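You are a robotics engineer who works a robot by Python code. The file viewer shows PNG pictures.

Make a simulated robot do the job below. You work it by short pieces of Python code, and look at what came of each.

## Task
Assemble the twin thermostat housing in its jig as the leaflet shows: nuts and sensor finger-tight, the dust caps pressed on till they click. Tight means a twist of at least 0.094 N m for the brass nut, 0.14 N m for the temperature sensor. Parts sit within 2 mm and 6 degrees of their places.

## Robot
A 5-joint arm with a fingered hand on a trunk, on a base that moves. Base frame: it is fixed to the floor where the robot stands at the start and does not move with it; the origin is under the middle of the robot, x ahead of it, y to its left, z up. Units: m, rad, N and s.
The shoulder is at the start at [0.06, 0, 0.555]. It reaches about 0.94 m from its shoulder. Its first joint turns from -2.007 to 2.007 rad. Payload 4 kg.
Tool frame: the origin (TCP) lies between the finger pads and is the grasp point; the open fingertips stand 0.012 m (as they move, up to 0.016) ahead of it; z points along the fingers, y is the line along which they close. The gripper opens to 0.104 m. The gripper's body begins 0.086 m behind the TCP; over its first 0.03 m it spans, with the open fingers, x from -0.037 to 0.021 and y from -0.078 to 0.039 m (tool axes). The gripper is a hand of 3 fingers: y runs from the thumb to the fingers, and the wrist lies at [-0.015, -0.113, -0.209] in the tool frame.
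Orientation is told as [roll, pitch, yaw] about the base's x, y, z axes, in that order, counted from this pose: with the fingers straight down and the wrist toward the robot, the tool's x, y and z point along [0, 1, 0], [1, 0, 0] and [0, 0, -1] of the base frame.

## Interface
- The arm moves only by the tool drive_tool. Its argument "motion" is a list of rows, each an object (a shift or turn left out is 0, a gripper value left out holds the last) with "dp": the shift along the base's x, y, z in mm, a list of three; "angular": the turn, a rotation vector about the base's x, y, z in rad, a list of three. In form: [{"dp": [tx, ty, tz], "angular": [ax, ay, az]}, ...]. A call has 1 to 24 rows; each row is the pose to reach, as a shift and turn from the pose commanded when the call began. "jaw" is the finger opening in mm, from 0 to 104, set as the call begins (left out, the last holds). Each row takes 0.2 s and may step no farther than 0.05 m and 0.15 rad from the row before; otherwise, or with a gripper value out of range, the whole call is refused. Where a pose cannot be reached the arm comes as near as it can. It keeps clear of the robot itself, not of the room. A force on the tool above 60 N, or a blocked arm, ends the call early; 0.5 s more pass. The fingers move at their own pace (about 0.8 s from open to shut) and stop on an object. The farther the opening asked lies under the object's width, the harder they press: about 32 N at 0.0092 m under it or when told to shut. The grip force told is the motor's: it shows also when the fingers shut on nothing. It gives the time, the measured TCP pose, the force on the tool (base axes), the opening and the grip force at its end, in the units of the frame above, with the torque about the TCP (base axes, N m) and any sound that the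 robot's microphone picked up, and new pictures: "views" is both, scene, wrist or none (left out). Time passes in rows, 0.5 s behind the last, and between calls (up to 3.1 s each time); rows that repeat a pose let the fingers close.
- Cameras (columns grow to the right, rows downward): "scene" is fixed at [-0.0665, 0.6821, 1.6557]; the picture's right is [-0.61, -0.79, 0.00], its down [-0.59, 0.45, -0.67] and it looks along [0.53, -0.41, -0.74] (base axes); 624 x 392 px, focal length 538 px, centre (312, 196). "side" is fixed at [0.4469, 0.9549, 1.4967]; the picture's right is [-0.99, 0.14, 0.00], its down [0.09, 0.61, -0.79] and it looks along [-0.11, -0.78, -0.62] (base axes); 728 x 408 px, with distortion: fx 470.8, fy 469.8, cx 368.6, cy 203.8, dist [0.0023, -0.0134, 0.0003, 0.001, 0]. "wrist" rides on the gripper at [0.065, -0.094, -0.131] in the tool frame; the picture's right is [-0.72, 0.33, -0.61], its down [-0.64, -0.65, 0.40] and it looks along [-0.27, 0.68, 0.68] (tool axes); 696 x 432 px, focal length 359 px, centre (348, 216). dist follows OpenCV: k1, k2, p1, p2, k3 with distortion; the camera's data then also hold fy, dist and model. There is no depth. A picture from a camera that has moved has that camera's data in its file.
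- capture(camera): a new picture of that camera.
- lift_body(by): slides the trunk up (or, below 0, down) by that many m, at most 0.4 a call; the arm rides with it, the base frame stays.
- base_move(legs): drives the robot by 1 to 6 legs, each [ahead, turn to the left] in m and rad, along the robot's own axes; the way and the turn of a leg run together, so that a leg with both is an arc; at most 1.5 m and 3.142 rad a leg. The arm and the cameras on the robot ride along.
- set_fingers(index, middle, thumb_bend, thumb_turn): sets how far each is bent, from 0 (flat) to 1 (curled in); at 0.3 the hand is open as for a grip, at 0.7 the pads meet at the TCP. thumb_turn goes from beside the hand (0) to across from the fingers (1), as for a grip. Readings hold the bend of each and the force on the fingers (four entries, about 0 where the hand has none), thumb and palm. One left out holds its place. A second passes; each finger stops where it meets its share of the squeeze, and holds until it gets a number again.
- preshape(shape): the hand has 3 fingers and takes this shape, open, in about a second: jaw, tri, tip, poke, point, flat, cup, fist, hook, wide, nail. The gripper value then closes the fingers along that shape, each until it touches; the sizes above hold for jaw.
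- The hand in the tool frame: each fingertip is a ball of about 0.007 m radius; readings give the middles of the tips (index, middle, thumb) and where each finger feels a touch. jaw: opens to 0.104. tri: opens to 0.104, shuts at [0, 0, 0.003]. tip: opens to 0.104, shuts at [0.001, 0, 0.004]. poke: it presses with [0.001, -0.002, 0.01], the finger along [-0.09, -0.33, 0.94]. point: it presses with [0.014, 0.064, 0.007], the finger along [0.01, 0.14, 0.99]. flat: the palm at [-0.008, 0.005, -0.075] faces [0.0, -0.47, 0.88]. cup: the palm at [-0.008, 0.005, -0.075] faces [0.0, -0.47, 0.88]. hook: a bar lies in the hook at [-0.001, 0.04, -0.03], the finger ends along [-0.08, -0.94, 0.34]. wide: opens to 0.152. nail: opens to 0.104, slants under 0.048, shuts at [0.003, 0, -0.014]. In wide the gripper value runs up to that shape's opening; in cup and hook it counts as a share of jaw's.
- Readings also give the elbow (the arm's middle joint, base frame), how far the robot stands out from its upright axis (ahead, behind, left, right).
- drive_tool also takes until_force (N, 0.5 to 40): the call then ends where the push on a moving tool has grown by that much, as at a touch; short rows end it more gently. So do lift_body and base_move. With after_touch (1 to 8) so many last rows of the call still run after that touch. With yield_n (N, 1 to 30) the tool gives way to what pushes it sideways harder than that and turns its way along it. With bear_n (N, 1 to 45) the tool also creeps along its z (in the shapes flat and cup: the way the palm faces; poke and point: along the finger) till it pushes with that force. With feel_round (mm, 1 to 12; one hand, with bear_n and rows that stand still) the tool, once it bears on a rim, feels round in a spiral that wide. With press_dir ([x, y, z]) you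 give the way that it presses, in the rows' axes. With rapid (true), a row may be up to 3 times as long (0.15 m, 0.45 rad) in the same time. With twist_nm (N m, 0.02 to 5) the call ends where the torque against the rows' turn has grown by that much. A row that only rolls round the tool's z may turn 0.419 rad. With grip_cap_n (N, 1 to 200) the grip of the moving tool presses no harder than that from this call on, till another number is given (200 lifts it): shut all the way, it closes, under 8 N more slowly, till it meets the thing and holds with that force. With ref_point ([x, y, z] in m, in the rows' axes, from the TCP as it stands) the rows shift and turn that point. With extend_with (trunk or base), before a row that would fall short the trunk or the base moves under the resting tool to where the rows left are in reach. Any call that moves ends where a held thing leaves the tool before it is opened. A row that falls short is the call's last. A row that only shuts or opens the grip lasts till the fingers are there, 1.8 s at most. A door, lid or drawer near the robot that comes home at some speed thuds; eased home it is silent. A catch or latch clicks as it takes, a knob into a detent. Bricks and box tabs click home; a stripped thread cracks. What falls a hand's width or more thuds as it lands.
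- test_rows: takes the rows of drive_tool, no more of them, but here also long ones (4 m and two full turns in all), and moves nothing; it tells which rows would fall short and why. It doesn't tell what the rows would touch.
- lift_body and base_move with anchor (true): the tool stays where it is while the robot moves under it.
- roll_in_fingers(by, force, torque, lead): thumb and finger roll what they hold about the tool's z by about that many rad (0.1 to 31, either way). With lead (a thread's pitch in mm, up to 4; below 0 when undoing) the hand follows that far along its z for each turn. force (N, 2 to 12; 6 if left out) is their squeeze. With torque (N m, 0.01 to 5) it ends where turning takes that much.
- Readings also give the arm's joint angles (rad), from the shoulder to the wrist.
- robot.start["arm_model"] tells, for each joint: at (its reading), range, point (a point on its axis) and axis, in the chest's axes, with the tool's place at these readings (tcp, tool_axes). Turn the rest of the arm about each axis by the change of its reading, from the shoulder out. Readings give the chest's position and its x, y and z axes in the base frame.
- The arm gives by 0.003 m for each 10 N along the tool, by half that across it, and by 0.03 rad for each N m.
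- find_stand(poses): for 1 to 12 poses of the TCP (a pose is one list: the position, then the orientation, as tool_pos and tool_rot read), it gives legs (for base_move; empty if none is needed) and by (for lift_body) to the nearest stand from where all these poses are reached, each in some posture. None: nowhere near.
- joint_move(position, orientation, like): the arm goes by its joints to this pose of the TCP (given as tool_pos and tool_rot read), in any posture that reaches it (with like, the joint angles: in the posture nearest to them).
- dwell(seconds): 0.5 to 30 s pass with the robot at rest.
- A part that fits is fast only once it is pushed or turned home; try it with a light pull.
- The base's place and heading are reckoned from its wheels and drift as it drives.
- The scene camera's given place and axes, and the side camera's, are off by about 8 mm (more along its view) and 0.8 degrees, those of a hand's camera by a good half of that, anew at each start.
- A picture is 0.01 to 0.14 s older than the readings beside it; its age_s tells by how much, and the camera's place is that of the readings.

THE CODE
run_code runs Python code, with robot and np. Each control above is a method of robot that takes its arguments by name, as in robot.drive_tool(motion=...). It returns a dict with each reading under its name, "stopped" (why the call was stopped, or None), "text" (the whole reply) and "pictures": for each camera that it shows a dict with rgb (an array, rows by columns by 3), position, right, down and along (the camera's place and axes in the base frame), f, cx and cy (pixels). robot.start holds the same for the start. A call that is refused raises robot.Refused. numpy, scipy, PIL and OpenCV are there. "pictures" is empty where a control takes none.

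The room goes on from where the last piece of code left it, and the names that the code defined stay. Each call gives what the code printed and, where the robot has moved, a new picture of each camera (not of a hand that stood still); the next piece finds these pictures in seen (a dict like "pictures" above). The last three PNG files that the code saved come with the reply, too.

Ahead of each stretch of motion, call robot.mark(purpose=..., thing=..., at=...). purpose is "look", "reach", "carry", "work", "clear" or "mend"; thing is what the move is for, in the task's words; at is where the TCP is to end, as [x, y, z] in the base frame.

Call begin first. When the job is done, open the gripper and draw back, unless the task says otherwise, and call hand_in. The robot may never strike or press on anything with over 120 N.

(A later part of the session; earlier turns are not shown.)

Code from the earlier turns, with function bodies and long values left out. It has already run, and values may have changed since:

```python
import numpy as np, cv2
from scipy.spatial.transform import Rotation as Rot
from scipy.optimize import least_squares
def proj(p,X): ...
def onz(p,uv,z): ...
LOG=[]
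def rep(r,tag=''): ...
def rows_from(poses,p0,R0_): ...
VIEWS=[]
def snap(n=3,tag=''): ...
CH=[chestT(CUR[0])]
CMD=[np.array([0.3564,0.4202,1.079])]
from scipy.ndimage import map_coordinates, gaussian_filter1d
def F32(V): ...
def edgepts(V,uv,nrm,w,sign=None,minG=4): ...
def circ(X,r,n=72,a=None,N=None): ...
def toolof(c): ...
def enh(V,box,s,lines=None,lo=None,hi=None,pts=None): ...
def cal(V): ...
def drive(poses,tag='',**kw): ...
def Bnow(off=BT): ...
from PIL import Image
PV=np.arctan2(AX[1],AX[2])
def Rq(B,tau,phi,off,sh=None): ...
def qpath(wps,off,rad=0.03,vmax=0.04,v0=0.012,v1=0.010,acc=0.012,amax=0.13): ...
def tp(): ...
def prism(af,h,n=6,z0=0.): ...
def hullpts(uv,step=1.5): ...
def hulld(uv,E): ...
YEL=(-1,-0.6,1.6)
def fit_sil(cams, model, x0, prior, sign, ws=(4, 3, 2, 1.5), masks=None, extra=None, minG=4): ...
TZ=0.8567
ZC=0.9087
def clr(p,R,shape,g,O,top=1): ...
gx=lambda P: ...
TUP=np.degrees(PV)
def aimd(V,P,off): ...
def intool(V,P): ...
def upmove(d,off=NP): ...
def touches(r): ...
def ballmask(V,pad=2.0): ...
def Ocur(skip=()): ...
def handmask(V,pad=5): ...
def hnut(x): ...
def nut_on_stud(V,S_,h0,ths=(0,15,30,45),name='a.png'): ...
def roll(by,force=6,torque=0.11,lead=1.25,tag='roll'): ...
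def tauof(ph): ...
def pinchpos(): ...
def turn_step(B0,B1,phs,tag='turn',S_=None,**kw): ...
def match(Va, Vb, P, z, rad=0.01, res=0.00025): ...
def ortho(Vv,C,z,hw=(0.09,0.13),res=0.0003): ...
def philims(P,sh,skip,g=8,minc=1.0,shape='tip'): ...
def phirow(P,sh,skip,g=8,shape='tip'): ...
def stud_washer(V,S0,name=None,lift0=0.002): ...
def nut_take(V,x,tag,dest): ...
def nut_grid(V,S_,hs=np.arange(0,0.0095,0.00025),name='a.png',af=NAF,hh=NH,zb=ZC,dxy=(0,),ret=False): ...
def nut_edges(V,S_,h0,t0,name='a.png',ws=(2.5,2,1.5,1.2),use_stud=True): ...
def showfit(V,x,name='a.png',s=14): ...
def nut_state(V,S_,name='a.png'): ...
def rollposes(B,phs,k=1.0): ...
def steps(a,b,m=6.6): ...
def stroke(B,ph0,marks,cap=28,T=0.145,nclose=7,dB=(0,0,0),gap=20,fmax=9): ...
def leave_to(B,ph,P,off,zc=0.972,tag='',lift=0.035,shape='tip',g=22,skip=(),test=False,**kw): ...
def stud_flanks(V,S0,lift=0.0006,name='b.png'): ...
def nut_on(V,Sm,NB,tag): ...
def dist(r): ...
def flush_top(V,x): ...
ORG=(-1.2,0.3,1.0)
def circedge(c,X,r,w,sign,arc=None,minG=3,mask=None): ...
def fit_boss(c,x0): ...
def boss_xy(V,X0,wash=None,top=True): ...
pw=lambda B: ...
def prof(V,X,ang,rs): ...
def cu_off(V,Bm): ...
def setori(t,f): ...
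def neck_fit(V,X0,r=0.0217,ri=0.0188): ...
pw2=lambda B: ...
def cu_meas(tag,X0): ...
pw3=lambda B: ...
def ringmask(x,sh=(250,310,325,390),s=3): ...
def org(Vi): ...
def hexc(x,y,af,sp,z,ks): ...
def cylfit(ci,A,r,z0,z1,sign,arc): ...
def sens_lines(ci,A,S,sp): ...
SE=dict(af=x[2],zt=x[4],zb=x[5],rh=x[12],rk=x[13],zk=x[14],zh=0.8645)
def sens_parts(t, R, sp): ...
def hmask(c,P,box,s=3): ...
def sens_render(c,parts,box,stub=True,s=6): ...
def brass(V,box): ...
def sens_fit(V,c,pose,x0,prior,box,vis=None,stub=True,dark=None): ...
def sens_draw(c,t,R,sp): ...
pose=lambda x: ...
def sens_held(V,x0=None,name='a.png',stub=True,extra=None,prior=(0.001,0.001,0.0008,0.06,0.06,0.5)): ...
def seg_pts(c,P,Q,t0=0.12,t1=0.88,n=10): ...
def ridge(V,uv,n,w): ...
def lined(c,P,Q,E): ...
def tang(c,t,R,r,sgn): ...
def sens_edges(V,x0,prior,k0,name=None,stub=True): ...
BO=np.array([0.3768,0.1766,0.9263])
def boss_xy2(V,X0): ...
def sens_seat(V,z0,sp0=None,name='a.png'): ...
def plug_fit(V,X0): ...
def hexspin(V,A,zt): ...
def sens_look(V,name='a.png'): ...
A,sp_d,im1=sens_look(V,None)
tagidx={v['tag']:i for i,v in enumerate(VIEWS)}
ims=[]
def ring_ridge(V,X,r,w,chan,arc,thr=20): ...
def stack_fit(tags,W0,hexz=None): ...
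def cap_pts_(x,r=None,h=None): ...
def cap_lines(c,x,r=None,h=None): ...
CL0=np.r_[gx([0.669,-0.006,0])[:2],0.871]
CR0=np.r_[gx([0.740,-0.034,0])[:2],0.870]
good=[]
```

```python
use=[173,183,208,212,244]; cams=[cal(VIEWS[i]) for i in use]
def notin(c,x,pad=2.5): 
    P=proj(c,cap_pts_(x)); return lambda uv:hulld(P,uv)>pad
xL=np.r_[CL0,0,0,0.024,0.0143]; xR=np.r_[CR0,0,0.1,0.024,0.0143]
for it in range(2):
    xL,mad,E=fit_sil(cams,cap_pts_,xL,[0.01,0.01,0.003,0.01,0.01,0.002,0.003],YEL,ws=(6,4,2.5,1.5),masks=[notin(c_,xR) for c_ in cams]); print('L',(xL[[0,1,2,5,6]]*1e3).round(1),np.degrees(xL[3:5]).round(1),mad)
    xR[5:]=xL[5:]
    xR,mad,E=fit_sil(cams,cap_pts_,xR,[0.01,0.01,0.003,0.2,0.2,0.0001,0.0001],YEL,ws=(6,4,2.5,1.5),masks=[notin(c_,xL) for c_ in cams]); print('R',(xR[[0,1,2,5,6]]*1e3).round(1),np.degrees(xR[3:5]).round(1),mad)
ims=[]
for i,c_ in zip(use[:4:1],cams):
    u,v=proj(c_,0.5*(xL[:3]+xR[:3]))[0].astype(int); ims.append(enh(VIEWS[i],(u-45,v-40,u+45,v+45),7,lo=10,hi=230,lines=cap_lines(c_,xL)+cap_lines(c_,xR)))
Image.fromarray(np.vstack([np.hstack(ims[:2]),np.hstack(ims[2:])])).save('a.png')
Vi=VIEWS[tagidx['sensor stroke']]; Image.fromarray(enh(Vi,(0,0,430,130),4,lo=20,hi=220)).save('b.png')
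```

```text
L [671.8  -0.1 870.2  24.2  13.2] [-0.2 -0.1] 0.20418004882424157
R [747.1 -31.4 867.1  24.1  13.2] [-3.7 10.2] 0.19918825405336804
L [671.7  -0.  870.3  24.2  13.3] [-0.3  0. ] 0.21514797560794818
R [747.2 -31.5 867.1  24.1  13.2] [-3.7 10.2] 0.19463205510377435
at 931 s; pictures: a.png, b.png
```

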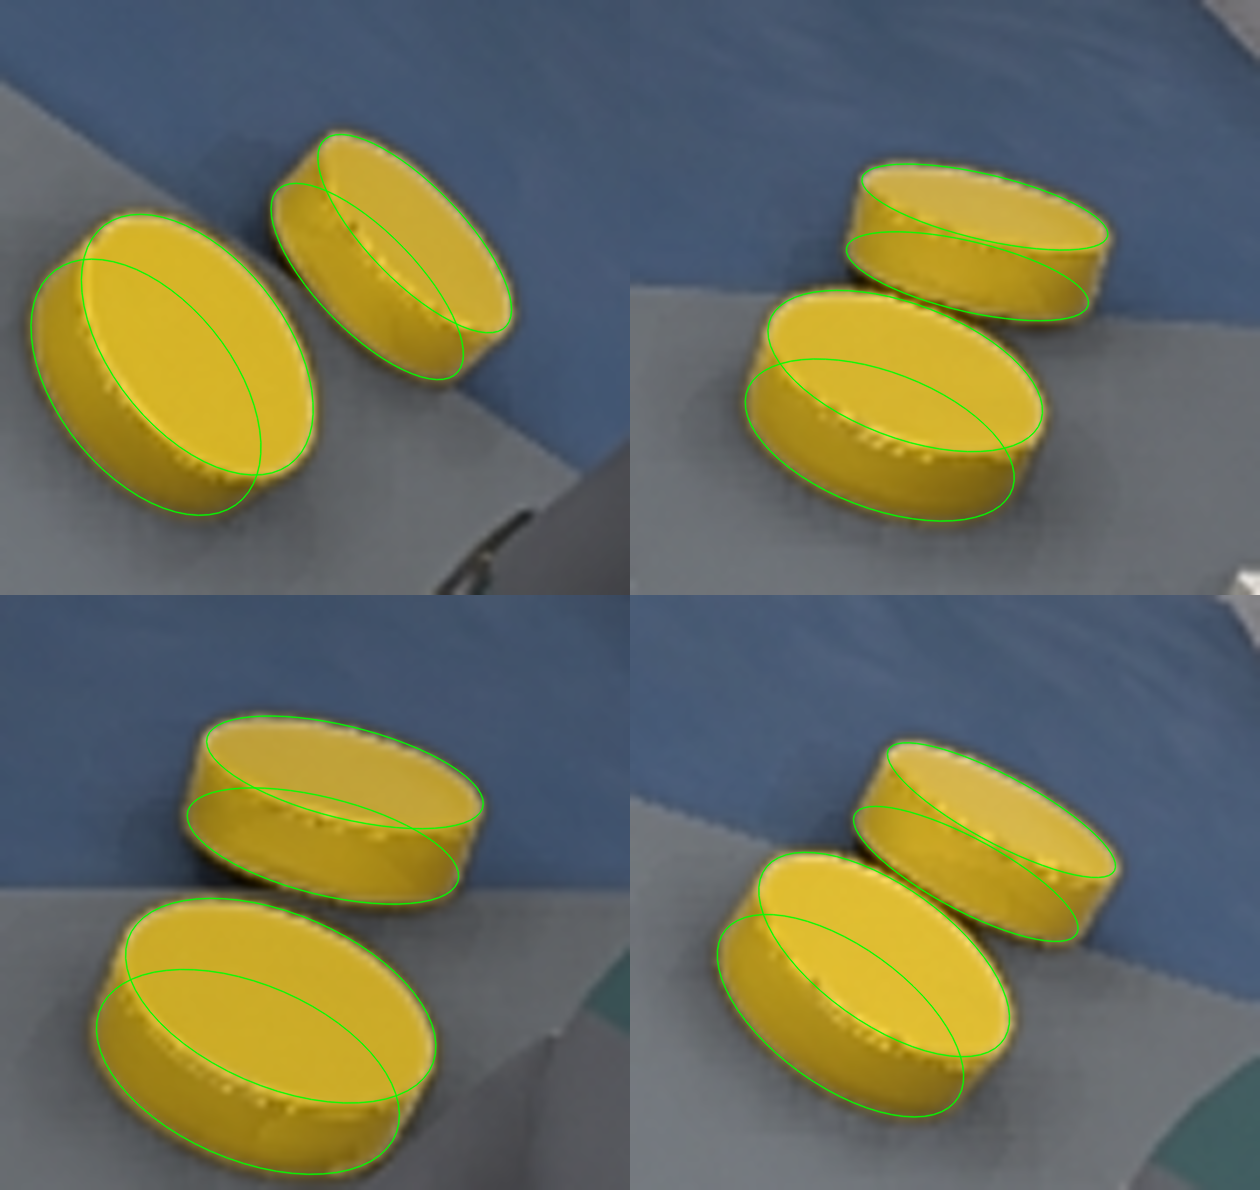

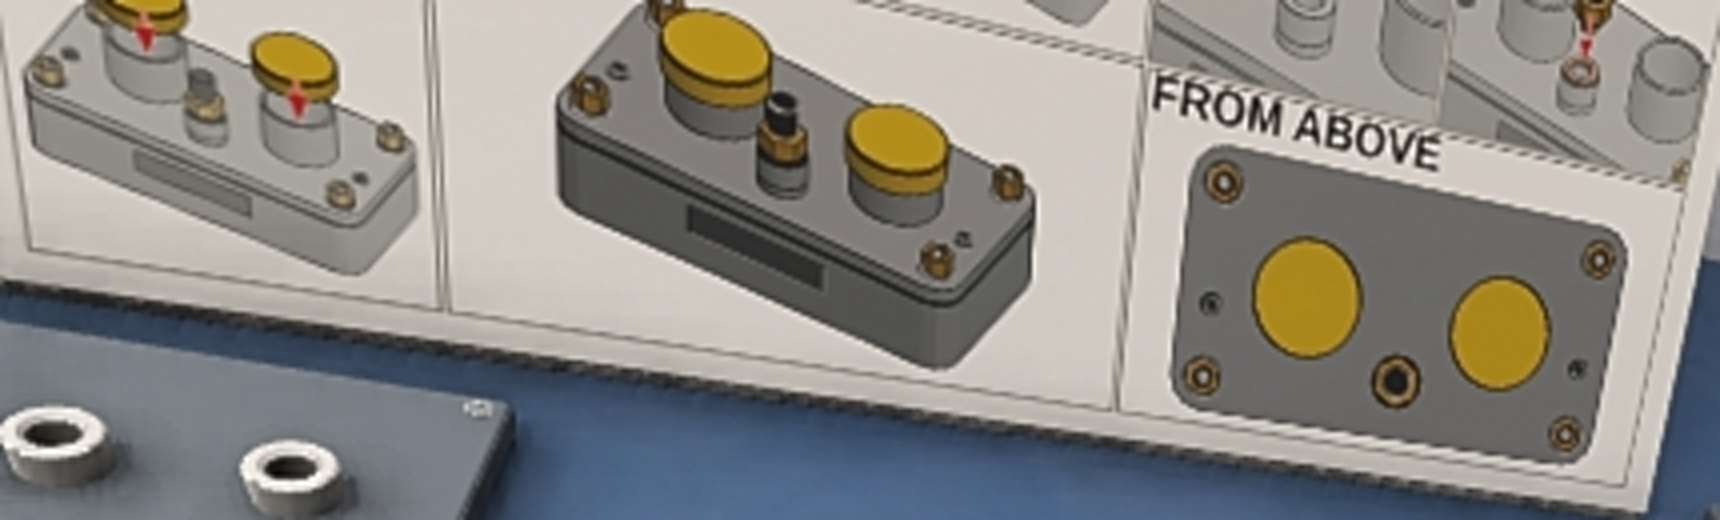

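```python
Vn=VIEWS[tagidx['sensor stroke']]; cn=cal(Vn)
LB=[np.array(onz(cn,np.array(p,float),0.8535)).ravel() for p in ((411,128),(5,73))]; print('leaflet foot',np.round(LB,3))
sc=robot.capture(camera='scene')['pictures']['scene']; print([np.round(np.array(onz(sc,np.array(p,float),0.8535)).ravel(),3) for p in ((321,112),(192,224),(358,95.5))])
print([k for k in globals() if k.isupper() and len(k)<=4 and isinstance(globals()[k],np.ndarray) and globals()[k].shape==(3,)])
for t,r in LOG[:60]:
    if r.get('shape') and 'jaw' in str(r.get('shape')) and r['grasp_force']>1: print(t,r['finger_gap'],r['fingertips'],r['finger forces'],touches(r))
JP=np.array([-0.0012,0,0.003])
B0=Bnow(JP); t0,f0=tp(); P=np.r_[xL[:2],0.905]; d=np.r_[(P-B0)[:2],0]; e=d/np.linalg.norm(d)
wps=[(np.r_[B0[:2],0.960],t0+(TUP-t0)*0.2,f0*0.85),(np.r_[(B0+e*0.012)[:2],0.984],TUP+(t0-TUP)*0.4,f0*0.45),(np.r_[(B0+d*0.4)[:2],0.982],TUP,0),(np.r_[(P-e*0.03)[:2],0.94],TUP,0),(P,TUP,0)]
P_=qpath(wps,JP,0.025,0.048,0.010,0.010); SO=[('plug',A,0.0066,0.9541),('hex',A,0.011,0.9385)]; O=Ocur(('boss','sensor'))+SO
cl=[clr(p,R,'tip',28,O) for p,R in P_]; print(len(P_),[c_[0] for c_ in cl if c_]); print(robot.test_rows(motion=rows_from(P_,*CMD))['text'][:100])
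```

```text
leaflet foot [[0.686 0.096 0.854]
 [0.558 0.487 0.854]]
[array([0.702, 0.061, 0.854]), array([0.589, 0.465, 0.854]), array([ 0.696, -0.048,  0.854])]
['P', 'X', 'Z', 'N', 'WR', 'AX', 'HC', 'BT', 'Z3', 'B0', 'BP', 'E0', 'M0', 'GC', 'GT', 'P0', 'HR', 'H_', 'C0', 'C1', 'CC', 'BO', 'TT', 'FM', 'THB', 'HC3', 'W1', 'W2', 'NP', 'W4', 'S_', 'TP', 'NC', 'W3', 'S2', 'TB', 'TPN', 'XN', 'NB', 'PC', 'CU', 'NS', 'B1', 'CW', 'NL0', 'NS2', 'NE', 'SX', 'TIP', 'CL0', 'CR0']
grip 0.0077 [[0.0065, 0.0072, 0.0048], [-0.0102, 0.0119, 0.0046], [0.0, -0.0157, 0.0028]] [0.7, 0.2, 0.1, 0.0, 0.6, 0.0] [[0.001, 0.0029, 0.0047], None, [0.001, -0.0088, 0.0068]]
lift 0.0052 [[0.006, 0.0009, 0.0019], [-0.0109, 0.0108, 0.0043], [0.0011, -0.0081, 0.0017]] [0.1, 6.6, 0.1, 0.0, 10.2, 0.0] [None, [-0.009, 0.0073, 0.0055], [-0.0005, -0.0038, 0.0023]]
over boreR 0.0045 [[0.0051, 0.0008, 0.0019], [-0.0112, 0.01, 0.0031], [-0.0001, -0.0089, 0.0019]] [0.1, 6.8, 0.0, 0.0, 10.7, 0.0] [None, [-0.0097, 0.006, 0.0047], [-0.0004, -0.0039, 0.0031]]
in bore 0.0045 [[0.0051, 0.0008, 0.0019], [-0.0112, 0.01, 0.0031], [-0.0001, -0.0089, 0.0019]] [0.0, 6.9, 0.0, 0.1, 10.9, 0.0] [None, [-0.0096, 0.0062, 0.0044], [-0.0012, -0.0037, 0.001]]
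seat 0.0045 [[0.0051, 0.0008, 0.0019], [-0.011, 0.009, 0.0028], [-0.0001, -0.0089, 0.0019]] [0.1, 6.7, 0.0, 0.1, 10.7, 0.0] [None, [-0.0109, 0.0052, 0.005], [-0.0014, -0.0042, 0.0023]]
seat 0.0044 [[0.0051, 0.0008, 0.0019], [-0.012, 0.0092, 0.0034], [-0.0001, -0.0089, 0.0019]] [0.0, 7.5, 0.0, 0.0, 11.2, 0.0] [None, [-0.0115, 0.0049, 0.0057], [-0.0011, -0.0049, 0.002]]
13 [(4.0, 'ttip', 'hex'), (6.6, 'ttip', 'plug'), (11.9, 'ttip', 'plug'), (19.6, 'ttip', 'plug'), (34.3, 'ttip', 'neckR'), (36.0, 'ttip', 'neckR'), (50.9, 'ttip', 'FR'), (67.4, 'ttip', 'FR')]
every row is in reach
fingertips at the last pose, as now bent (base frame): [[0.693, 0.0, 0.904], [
at 931 s; pictures: scene, wrist, side
```

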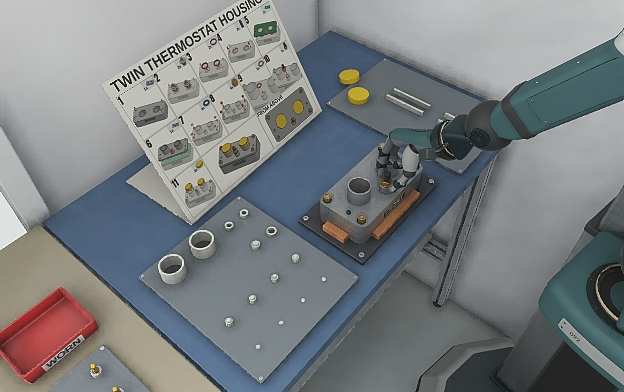

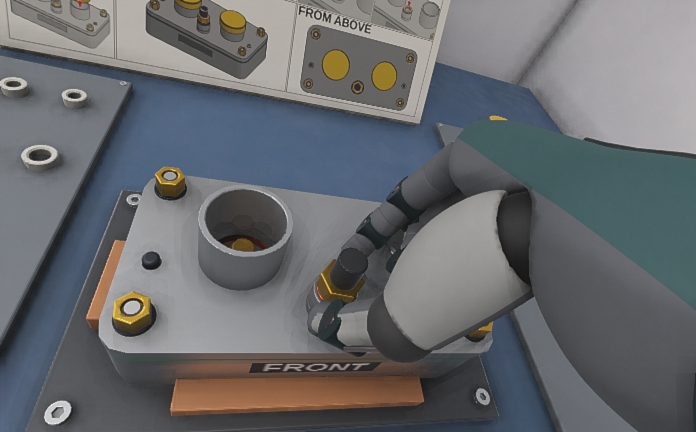

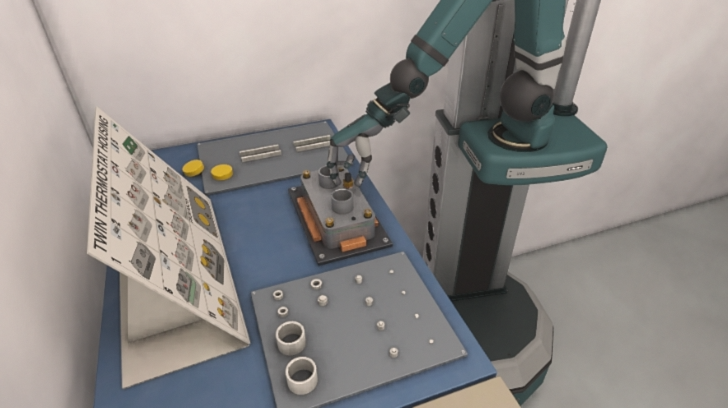

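```python
robot.mark(purpose='clear',thing='temperature sensor',at=[float(v) for v in P_[2][0]])
robot.mark(purpose='reach',thing='dust cap',at=[float(v) for v in Rq(np.r_[xL[:2],0.867],PV,0,JP)[0]])
r=drive(P_,'to capL')
if not r['stopped']: r=rep(robot.preshape(shape='jaw'),'jaw'); print(r['fingertips'])
V=snap(4,'capL hover'); V['ch']=CH[0]; c=cal(V); u,v=proj(c,xL[:3])[0].astype(int)
Image.fromarray(enh(V,(u-75,v-100,u+105,v+70),6,lo=10,hi=230,lines=cap_lines(c,xL)+cap_lines(c,xR))).save('a.png')
```

```text
to capL | clock=933.9 pos=[0.6712, 0.0016, 0.9081] rot=[0.008, -0.004, -0.077] force=[-0.4, -0.3, -0.4] torque=[0.0, -0.02, -0.04] gap=0.0259 grip=0.1  
    joints allow a turn about the tool's z of: [0.0, 0.0]
jaw | clock=934.8 pos=[0.6714, 0.0017, 0.9078] rot=[0.006, -0.007, -0.078] force=[0.3, 0.1, -1.0] torque=[0.01, -0.01, 0.01] gap=0.0985 grip=0.0  
[[0.0042, 0.0562, 0.003], [-0.0105, 0.0522, 0.0042], [-0.0001, -0.0575, 0.0024]]
at 935 s; pictures: scene, wrist, side, a.png
```

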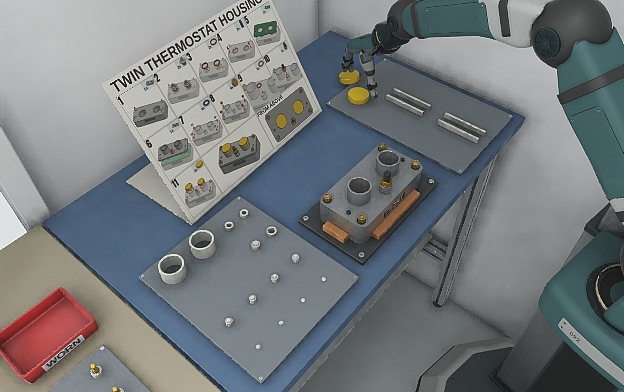

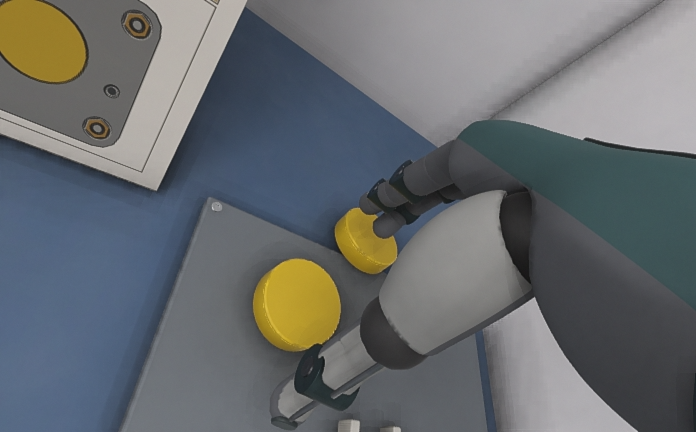

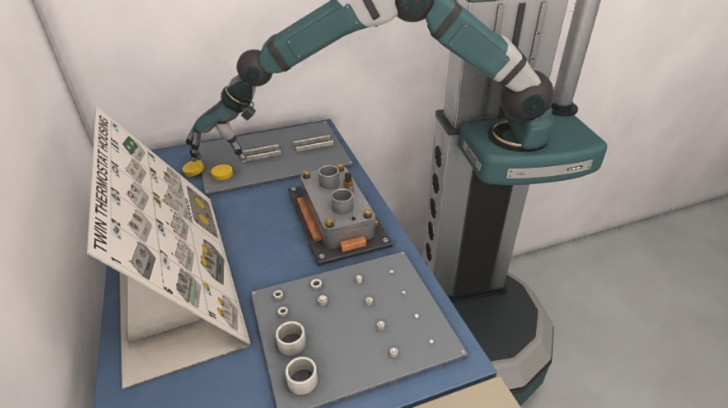

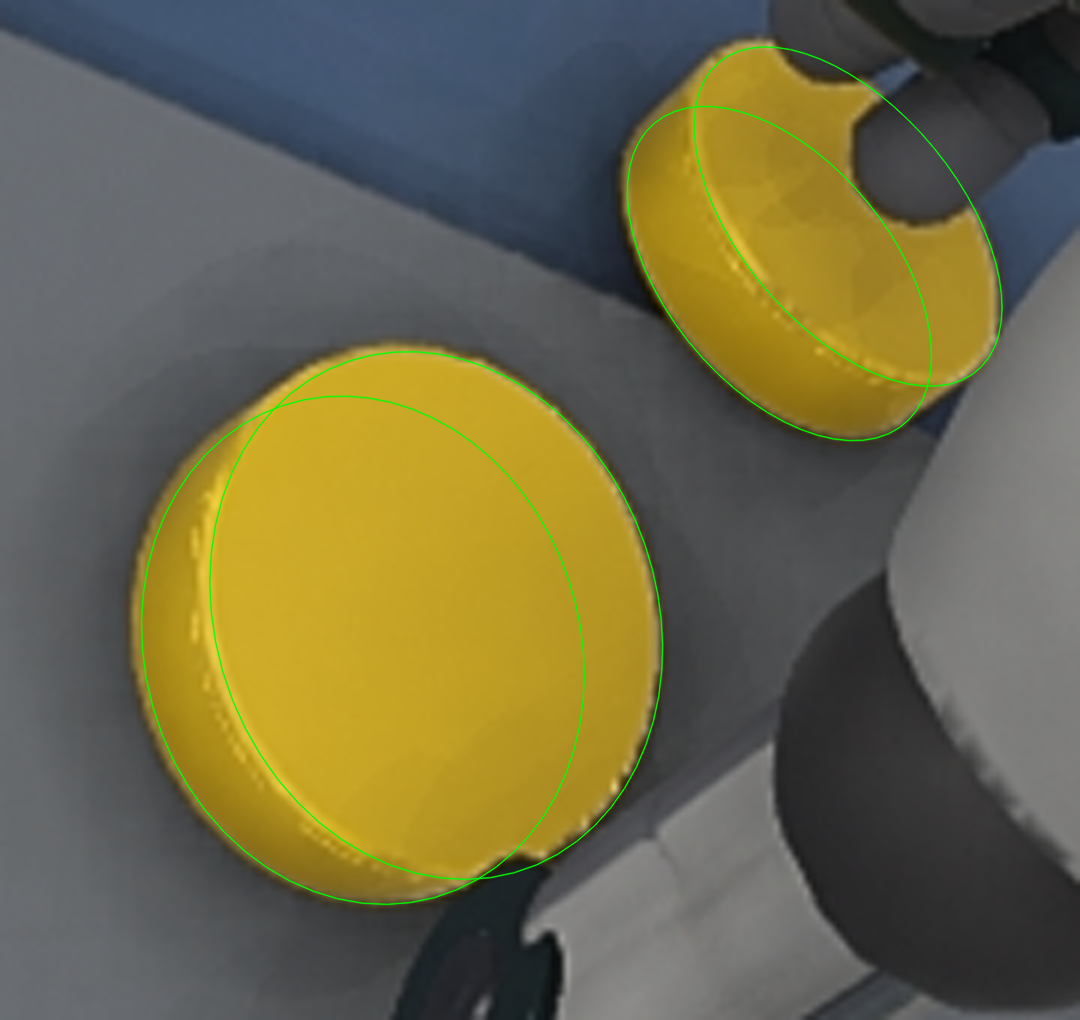

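```python
hm=handmask(V,4); hm2=lambda uv:hm(uv)&(np.linalg.norm(uv-[386,224],axis=1)>19)
mod=lambda x:cap_pts_(np.r_[x[0],x[1],TZ+x[3],0,0,x[2],x[3]])
x,mad,E=fit_sil([c],mod,[*xL[:2],0.0241,0.0133],[0.005,0.005,0.001,0.002],YEL,ws=(4,2.5,1.5),masks=[hm]); print((x*1e3).round(2),mad); RC,HCp=x[2],x[3]; xL=np.r_[x[:2],TZ+HCp,0,0,RC,HCp]
xR[5:]=RC,HCp
xR2,mad,E=fit_sil(cams+[c,c],cap_pts_,xR,[0.01,0.01,0.003,0.2,0.2,0.0001,0.0001],YEL,ws=(3,2.5,1.5),masks=[notin(c_,xL) for c_ in cams]+[hm2,hm2]); print('R',(xR2[[0,1,2,5,6]]*1e3).round(1),np.degrees(xR2[3:5]).round(1),mad,'lowest',cap_pts_(xR2)[:,2].min())
seen_=set()
for t,r_ in LOG:
    if 'shape' in r_ and r_.get('finger_gap',0)>0.03 and r_['finger_gap']<0.09 and 'jaw' in str(r_['shape']):
        k=round(r_['finger_gap']*200)
        if k not in seen_: seen_.add(k); print(t,r_['finger_gap'],r_['tool_pos'][2],r_['fingertips'],r_['finger forces'],touches(r_))
```

```text
[671.73   0.67  24.3   13.47] 0.07809601881041317
R [748.  -31.2 866.8  24.4  13.4] [-3.9 10.8] 0.17804030485365274 lowest 0.8487352046820541
swing 0.0404 1.079 [[0.0058, 0.0276, 0.0045], [-0.0108, 0.0267, 0.004], [0.0001, -0.028, 0.0036]] [0.0, 0.0, 0.0, 0.0, 0.1, 0.0] None
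hover th1 0.0318 0.9491 [[0.0059, 0.0241, 0.0039], [-0.0106, 0.025, 0.0036], [-0.0001, -0.025, 0.0033]] [0.0, 0.0, 0.1, 0.0, 0.1, 0.0] None
at 935 s; pictures: none, as the robot has not moved
```

```python
Bt=aimd(V,np.r_[xL[:2],TZ+0.009],JP); B0=Bnow(JP); print(((Bt-B0)*1e3).round(1))
r=drive([Rq(Bt+(B0-Bt)*[kk,kk,k],PV,0,JP) for k,kk in ((0.95,0.7),(0.85,0.3),(0.7,0),(0.5,0),(0.3,0),(0.16,0))],'down capL',jaw=60,grip_cap_n=20); print(r['fingertips'],r['finger forces'])
if not r['stopped'] and r['finger_gap']<0.066:
    r=drive([Rq(Bt+[0,0,z],PV,0,JP) for z in (0.004,0.002,0.0008,-0.0003)],'touch tray',until_force=2.5); print(r['fingertips'],r['finger forces'])
V=snap(4,'capL open'); V['ch']=CH[0]; c=cal(V); print(intool(V,xL[:3])); u,v=proj(c,xL[:3])[0].astype(int)
Image.fromarray(enh(V,(u-75,v-80,u+85,v+80),6,lo=10,hi=230,lines=cap_lines(c,xL))).save('a.png')
```

```text
[  0.8   0.4 -39.9]
down capL | clock=936.5 pos=[0.6716, 0.0024, 0.8756] rot=[0.006, -0.007, -0.078] force=[0.0, -0.3, -0.1] torque=[0.01, 0.01, 0.02] gap=0.0597 grip=0.1  
    joints allow a turn about the tool's z of: [0.0, 0.0]
[[0.0059, 0.0368, 0.0037], [-0.0114, 0.037, 0.0034], [-0.0001, -0.0376, 0.0034]] [0.1, 0.0, 0.0, 0.0, 0.1, 0.0]
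touch tray | clock=938.0 pos=[0.6734, 0.0024, 0.8699] rot=[0.006, -0.007, -0.078] force=[-0.7, 0.2, 0.6] torque=[0.04, 0.04, -0.01] gap=0.0597 grip=0.0 STOP: stopped in row 4: the force on the tool changed by as much as was asked; the commanded pose now lies on the row's line, as far along as the tool got
    touch: [-, -, [0.0045, -0.0413, 0.0117]]
    joints allow a turn about the tool's z of: [0.0, 0.0]
    stopped in row 4: the force on the tool changed by as much as was asked; the commanded pose now lies on the row's line, as far along as the tool got
[[0.0059, 0.0368, 0.0037], [-0.0114, 0.037, 0.0034], [-0.0001, -0.0376, 0.0034]] [0.0, 0.0, 0.0, 0.0, 0.9, 0.0]
[-1.75 -0.75 -0.48]
at 938 s; pictures: scene, wrist, side, a.png
```

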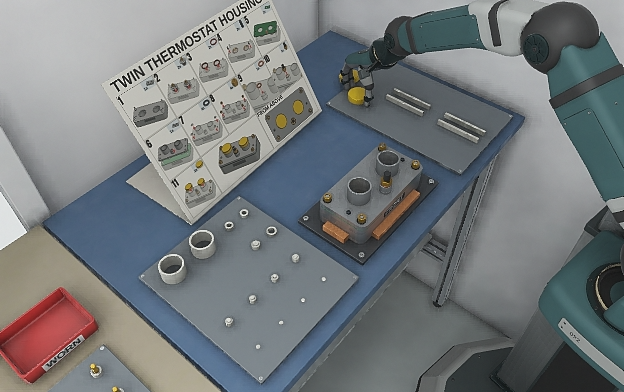

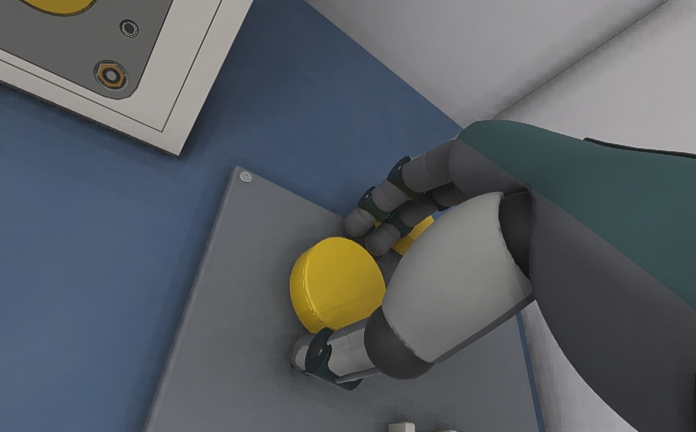

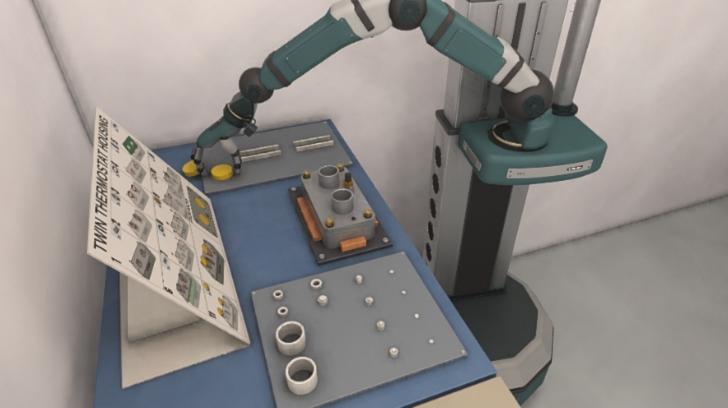

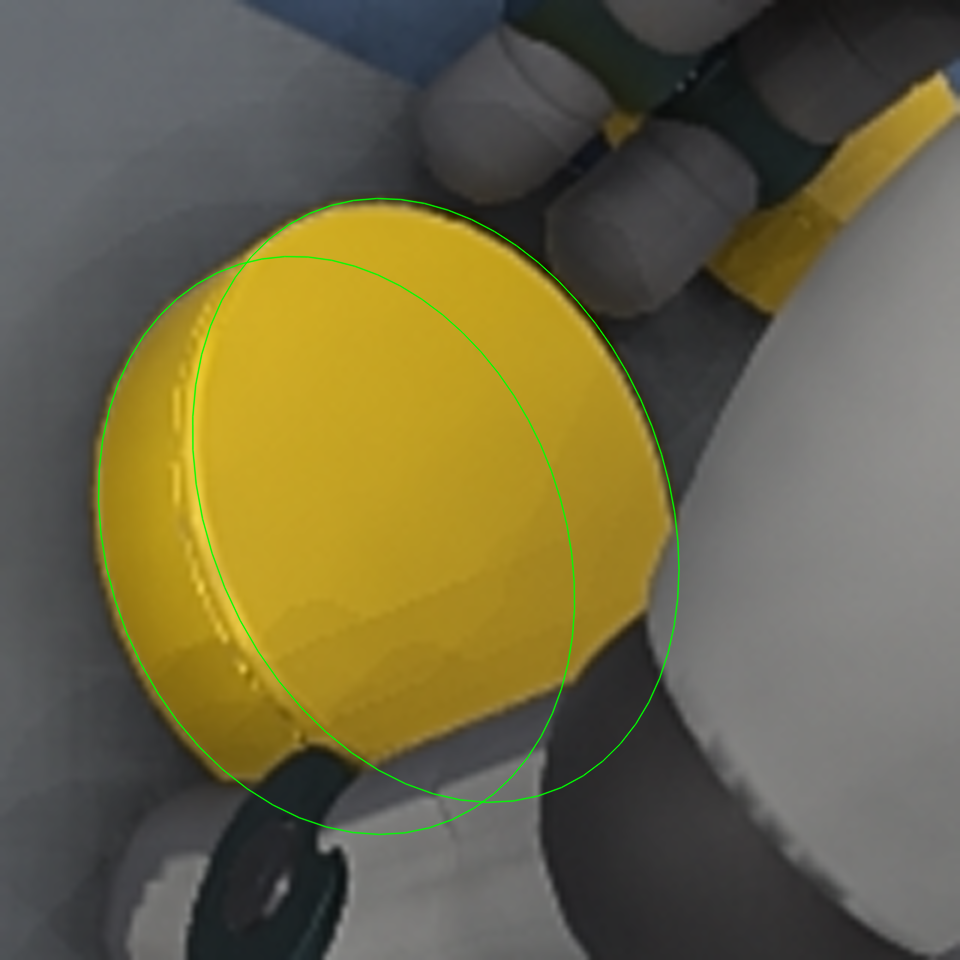

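```python
r=drive([upmove([0,0,0.0007],JP)]*5,'grip capL',jaw=0,grip_cap_n=12); print(r['fingertips'],r['finger forces'])
robot.mark(purpose='carry',thing='dust cap',at=[0.3915,0.228,0.945])
if r['finger forces'][4]>4: r=drive([upmove([0,0,z],JP) for z in (0.003,0.009,0.016)],'lift capL'); print(r['fingertips'],r['finger forces'])
def cap_held(V,x0=(-0.0012,0,-0.0008,0,0),name='a.png',cap=None):
    c=cal(V); pa,Ra=toolof(c); hm=handmask(V,3); tips=np.array(V['r']['fingertips']); um=proj(c,pa+tips@Ra.T)
    mk=lambda uv:hm(uv)&(np.linalg.norm(uv-um[1],axis=1)>19)&(np.linalg.norm(uv-um[0],axis=1)>17)&(uv[:,0]<378)&(uv[:,1]<318)
    F_=np.diag([1,-1,-1.]); pose=lambda x:(pa+Ra@x[:3],Ra@Rot.from_rotvec([x[3],x[4],0]).as_matrix()@F_)
    def mod(x): t,R=pose(x); return t+prism(2*RC,HCp,60,-HCp)@R.T
    x=np.array(x0,float); x0=x.copy(); prior=np.array([0.002,0.002,0.002,0.1,0.1]); a=np.radians(np.arange(0,360,5.))
    ring=lambda x:pose(x)[0]+np.c_[np.cos(a)*CHL[0],np.sin(a)*CHL[0],0*a-CHL[1]]@pose(x)[1].T
    for w in (5,3,2,1.5):
        P_,N,_=hullpts(proj(c,mod(x))); m=mk(P_); E,ok=edgepts(c,P_[m],N[m],w,YEL,4); E=E[ok]
        uv=proj(c,ring(x)); n=uv-uv.mean(0); n/=np.linalg.norm(n,axis=1)[:,None]; m=(n[:,0]<-0.55)&(n[:,1]>-0.45)&mk(uv); E2,ok=edgepts(c,uv[m],n[m],w,(-1,-1,0),1.5); E2=E2[ok]
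        f=lambda x:np.r_[hulld(proj(c,mod(x)),E)/0.4,hulld(proj(c,ring(x)),E2)/0.7,(x-x0)/prior]; so=least_squares(f,x,loss='soft_l1',x_scale=prior); x=so.x
    t,R=pose(x); bot=(t-R[:,2]*HCp-pa)@Ra; sd=np.sqrt(np.diag(np.linalg.inv(so.jac.T@so.jac)))
    print('top in tool',(x[:3]*1e3).round(2),'tilt in tool',np.degrees(x[3:]).round(1),'bottom in tool',(bot*1e3).round(2),'top world',(t*1e3).round(2),'world tilt',np.degrees(R[:2,2]).round(1),'mad',(np.median(abs(so.fun))*0.4).round(2),'sd',(sd[:3]*1e3).round(2),np.degrees(sd[3:]).round(1))
    P=mod(x); cl=lambda P:proj(c,np.vstack([P,P[:1]])); u,v=proj(c,t)[0].astype(int)
    if name: Image.fromarray(enh(V,(u-75,v-70,u+70,v+75),7,lo=10,hi=230,lines=[cl(P[:60]),cl(P[60:])],pts=np.vstack([E,E2]))).save(name)
    return x,bot,t,R
CHL=(RC,0.0008)
Vopen=V; print('open (flat on tray):'); xo,*_=cap_held(Vopen,name='b.png')
V=snap(4,'capL up'); V['ch']=CH[0]; xc,CB,*_=cap_held(V)
```

```text
grip capL | clock=939.5 pos=[0.6733, 0.0026, 0.87] rot=[0.006, -0.007, -0.078] force=[0.3, -0.4, -0.3] torque=[0.01, 0.02, 0.02] gap=0.0415 grip=12.0  
    mean force: [-0.4, 0.41, 0.47]
    touch: [[0.0039, 0.0224, 0.0036], [-0.0092, 0.0214, 0.0033], [-0.0002, -0.0252, 0.0031]]
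    joints allow a turn about the tool's z of: [0.0, 0.0]
[[0.0062, 0.0271, 0.0048], [-0.0105, 0.0267, 0.0033], [-0.0003, -0.0299, 0.0025]] [6.9, 4.1, 0.0, 0.0, 10.9, 0.0]
lift capL | clock=940.4 pos=[0.6734, 0.0015, 0.8864] rot=[0.006, -0.007, -0.078] force=[0.5, -0.3, 0.1] torque=[0.0, 0.0, -0.01] gap=0.041 grip=12.5  
    touch: [[0.0042, 0.0221, 0.004], [-0.0089, 0.0222, 0.0042], [0.0001, -0.0245, 0.0034]]
    joints allow a turn about the tool's z of: [0.0, 0.0]
[[0.0066, 0.0267, 0.0039], [-0.0122, 0.0274, 0.0049], [-0.0003, -0.0299, 0.0025]] [7.0, 3.9, 0.0, 0.1, 11.2, 0.0]
open (flat on tray):
top in tool [-1.5  -1.62 -1.  ] tilt in tool [ 1.5 -0.8] bottom in tool [-1.69 -1.98 12.46] top world [670.88   0.98 870.7 ] world tilt [1.2 0.4] mad 0.07 sd [0.18 0.39 0.57] [0.5 0.4]
top in tool [-1.99 -0.75 -1.12] tilt in tool [ 2.  -0.1] bottom in tool [-2.   -1.23 12.35] top world [671.84   0.24 887.56] world tilt [ 1.6 -0.5] mad 0.06 sd [0.25 0.53 0.81] [0.5 0.4]
at 940 s; pictures: scene, wrist, side, b.png, a.png
```

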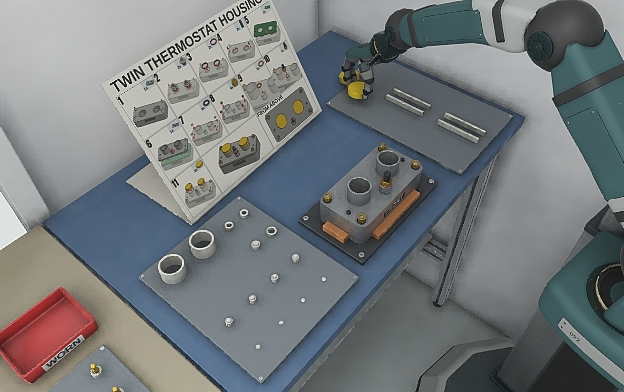

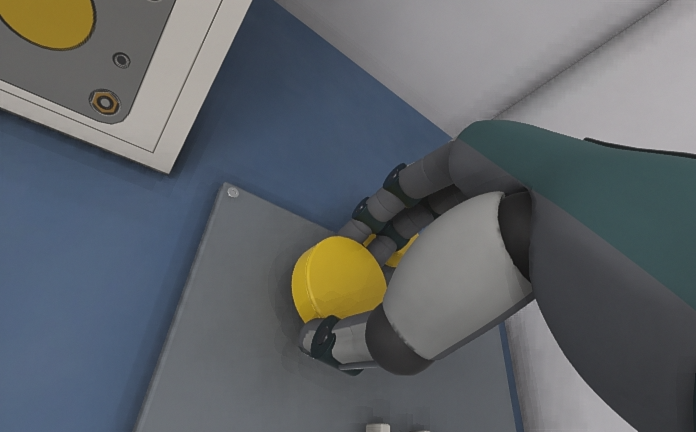

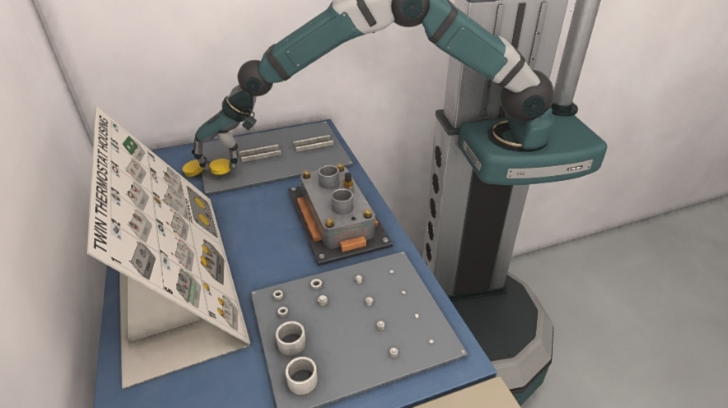

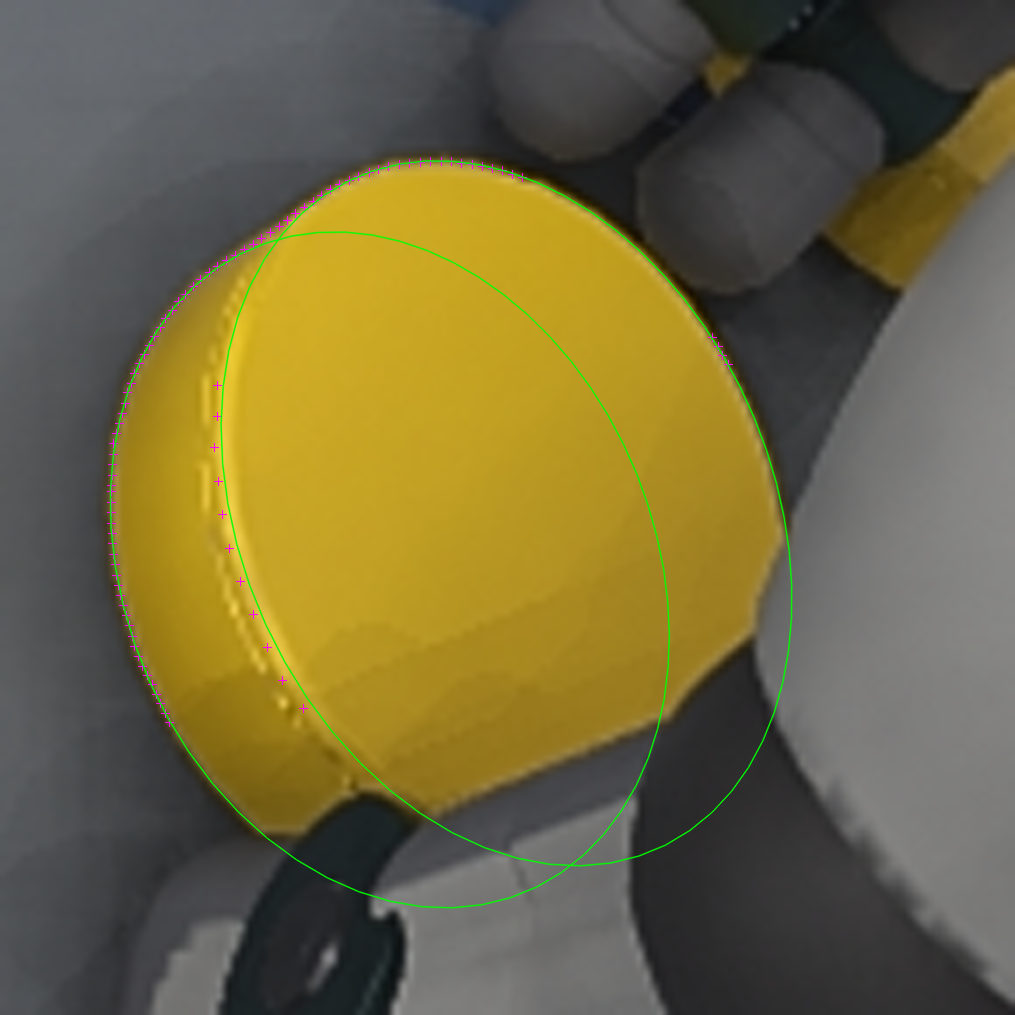

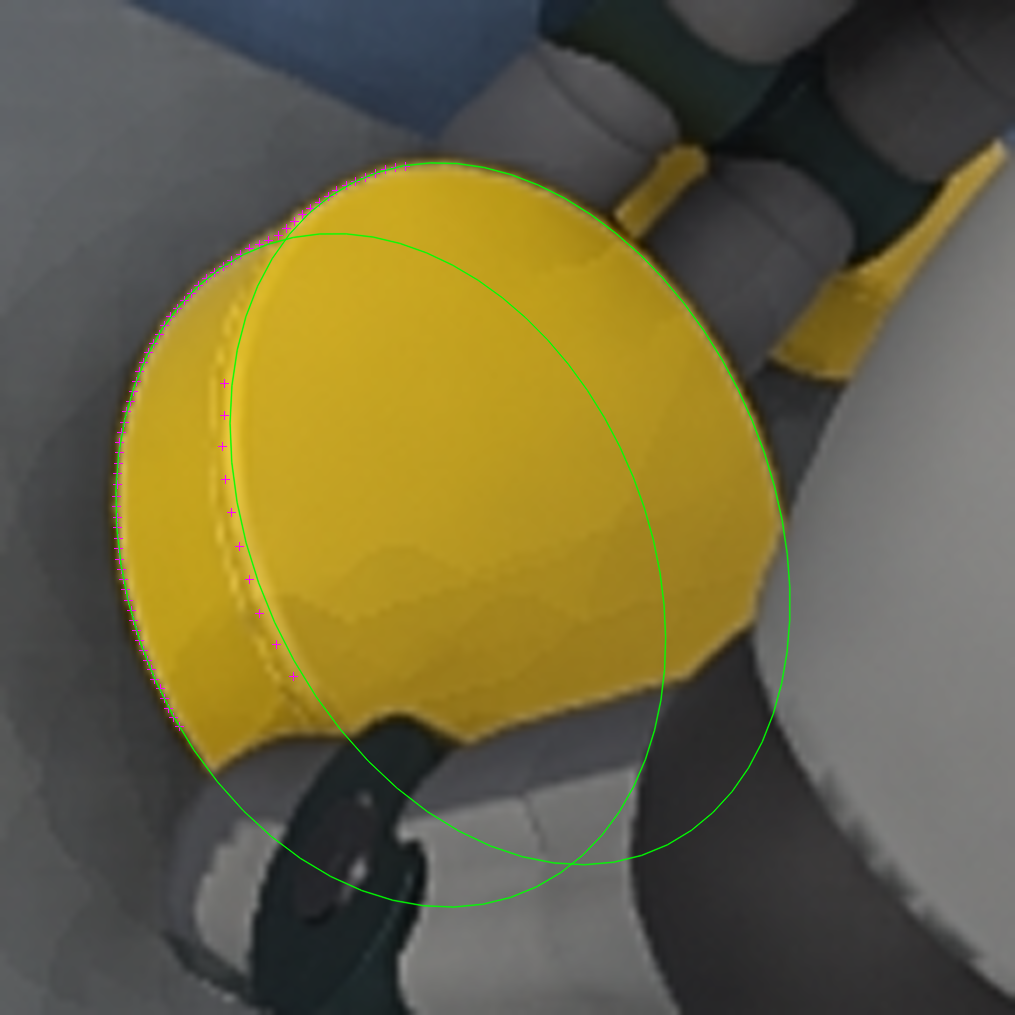

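```python
CB=np.array([-0.0019,-0.0009,0.0125]); NLc=np.array([0.3914,0.2281,0.9407])
B0=Bnow(CB); P=NLc+[0,0,0.009]; d=np.r_[(P-B0)[:2],0]; e=d/np.linalg.norm(d); nrm=np.array([e[1],-e[0],0])
wps=[(np.r_[(B0+e*0.015)[:2],0.915],TUP,0),(np.r_[(B0+d*0.5+nrm*0.02)[:2],0.968],TUP,0),(np.r_[(P-e*0.025+nrm*0.008)[:2],0.968],TUP,0),(P,TUP,0)]
P_=qpath(wps,CB,0.035,0.046,0.012,0.007); O=Ocur(('boss','sensor'))+SO
fine=[a[0]+a[1]@CB+((b[0]+b[1]@CB)-(a[0]+a[1]@CB))*k for a,b in zip(P_,P_[1:]) for k in (0,0.25,0.5,0.75)]
print(len(P_),sorted((round(max(np.linalg.norm(t[:2]-xy)-r_-0.045,t[2]-zt)*1e3,1),n) for t in fine for n,xy,r_,zt in O)[:8]); print(sorted([c_[0] for c_ in [clr(p,R,'tip',44,O) for p,R in P_] if c_])[:3]); print(clr(*Rq(NLc-[0,0,0.012],PV,0,CB),'tip',60,[o for o in O if o[0]!='neckL'],3))
r=drive(P_,'capL carry'); print(r['fingertips'],r['finger forces'])
V=snap(4,'capL over'); V['ch']=CH[0]; c=cal(V); xc,CB2,t,R=cap_held(V,name=None)
u,v=proj(c,t)[0].astype(int); Image.fromarray(enh(V,(u-125,v-70,u+60,v+105),6,lo=10,hi=230,lines=[proj(c,circ(NLc,0.0217)),proj(c,circ(np.r_[NLc[:2],ZC],0.0217))])).save('a.png')
```

```text
12 [(np.float64(1.8), 'plug'), (np.float64(1.8), 'plug'), (np.float64(1.9), 'plug'), (np.float64(1.9), 'plug'), (np.float64(4.1), 'plug'), (np.float64(6.3), 'plug'), (np.float64(8.6), 'plug'), (np.float64(10.8), 'plug')]
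[(12.6, 'itip', 'neckL'), (16.9, 'ttip', 'neckL'), (25.7, 'ttip', 'neckL')]
[(23.6, 'itip', 'FL'), (25.5, 'ttip', 'hex'), (25.8, 'iDIP', 'FL')]
capL carry | clock=943.3 pos=[0.392, 0.2301, 0.9617] rot=[0.005, -0.012, 0.385] force=[-0.6, 0.3, 0.1] torque=[0.0, 0.0, 0.02] gap=0.0397 grip=12.2  
    touch: [[0.0039, 0.0226, 0.0041], [-0.0091, 0.022, 0.0046], [-0.0012, -0.025, 0.0029]]
    joints allow a turn about the tool's z of: [0.0, 0.0]
[[0.0066, 0.0267, 0.0039], [-0.0114, 0.027, 0.0036], [-0.0009, -0.0295, 0.0039]] [6.9, 4.4, 0.1, 0.1, 11.0, 0.0]
top in tool [-1.77 -1.83 -2.33] tilt in tool [1.2 0.9] bottom in tool [-1.56 -2.11 11.14] top world [390.85 227.99 964.43] world tilt [ 0.9 -0.9] mad 0.08 sd [0.29 0.61 0.94] [0.6 0.4]
at 943 s; pictures: scene, wrist, side, a.png
```

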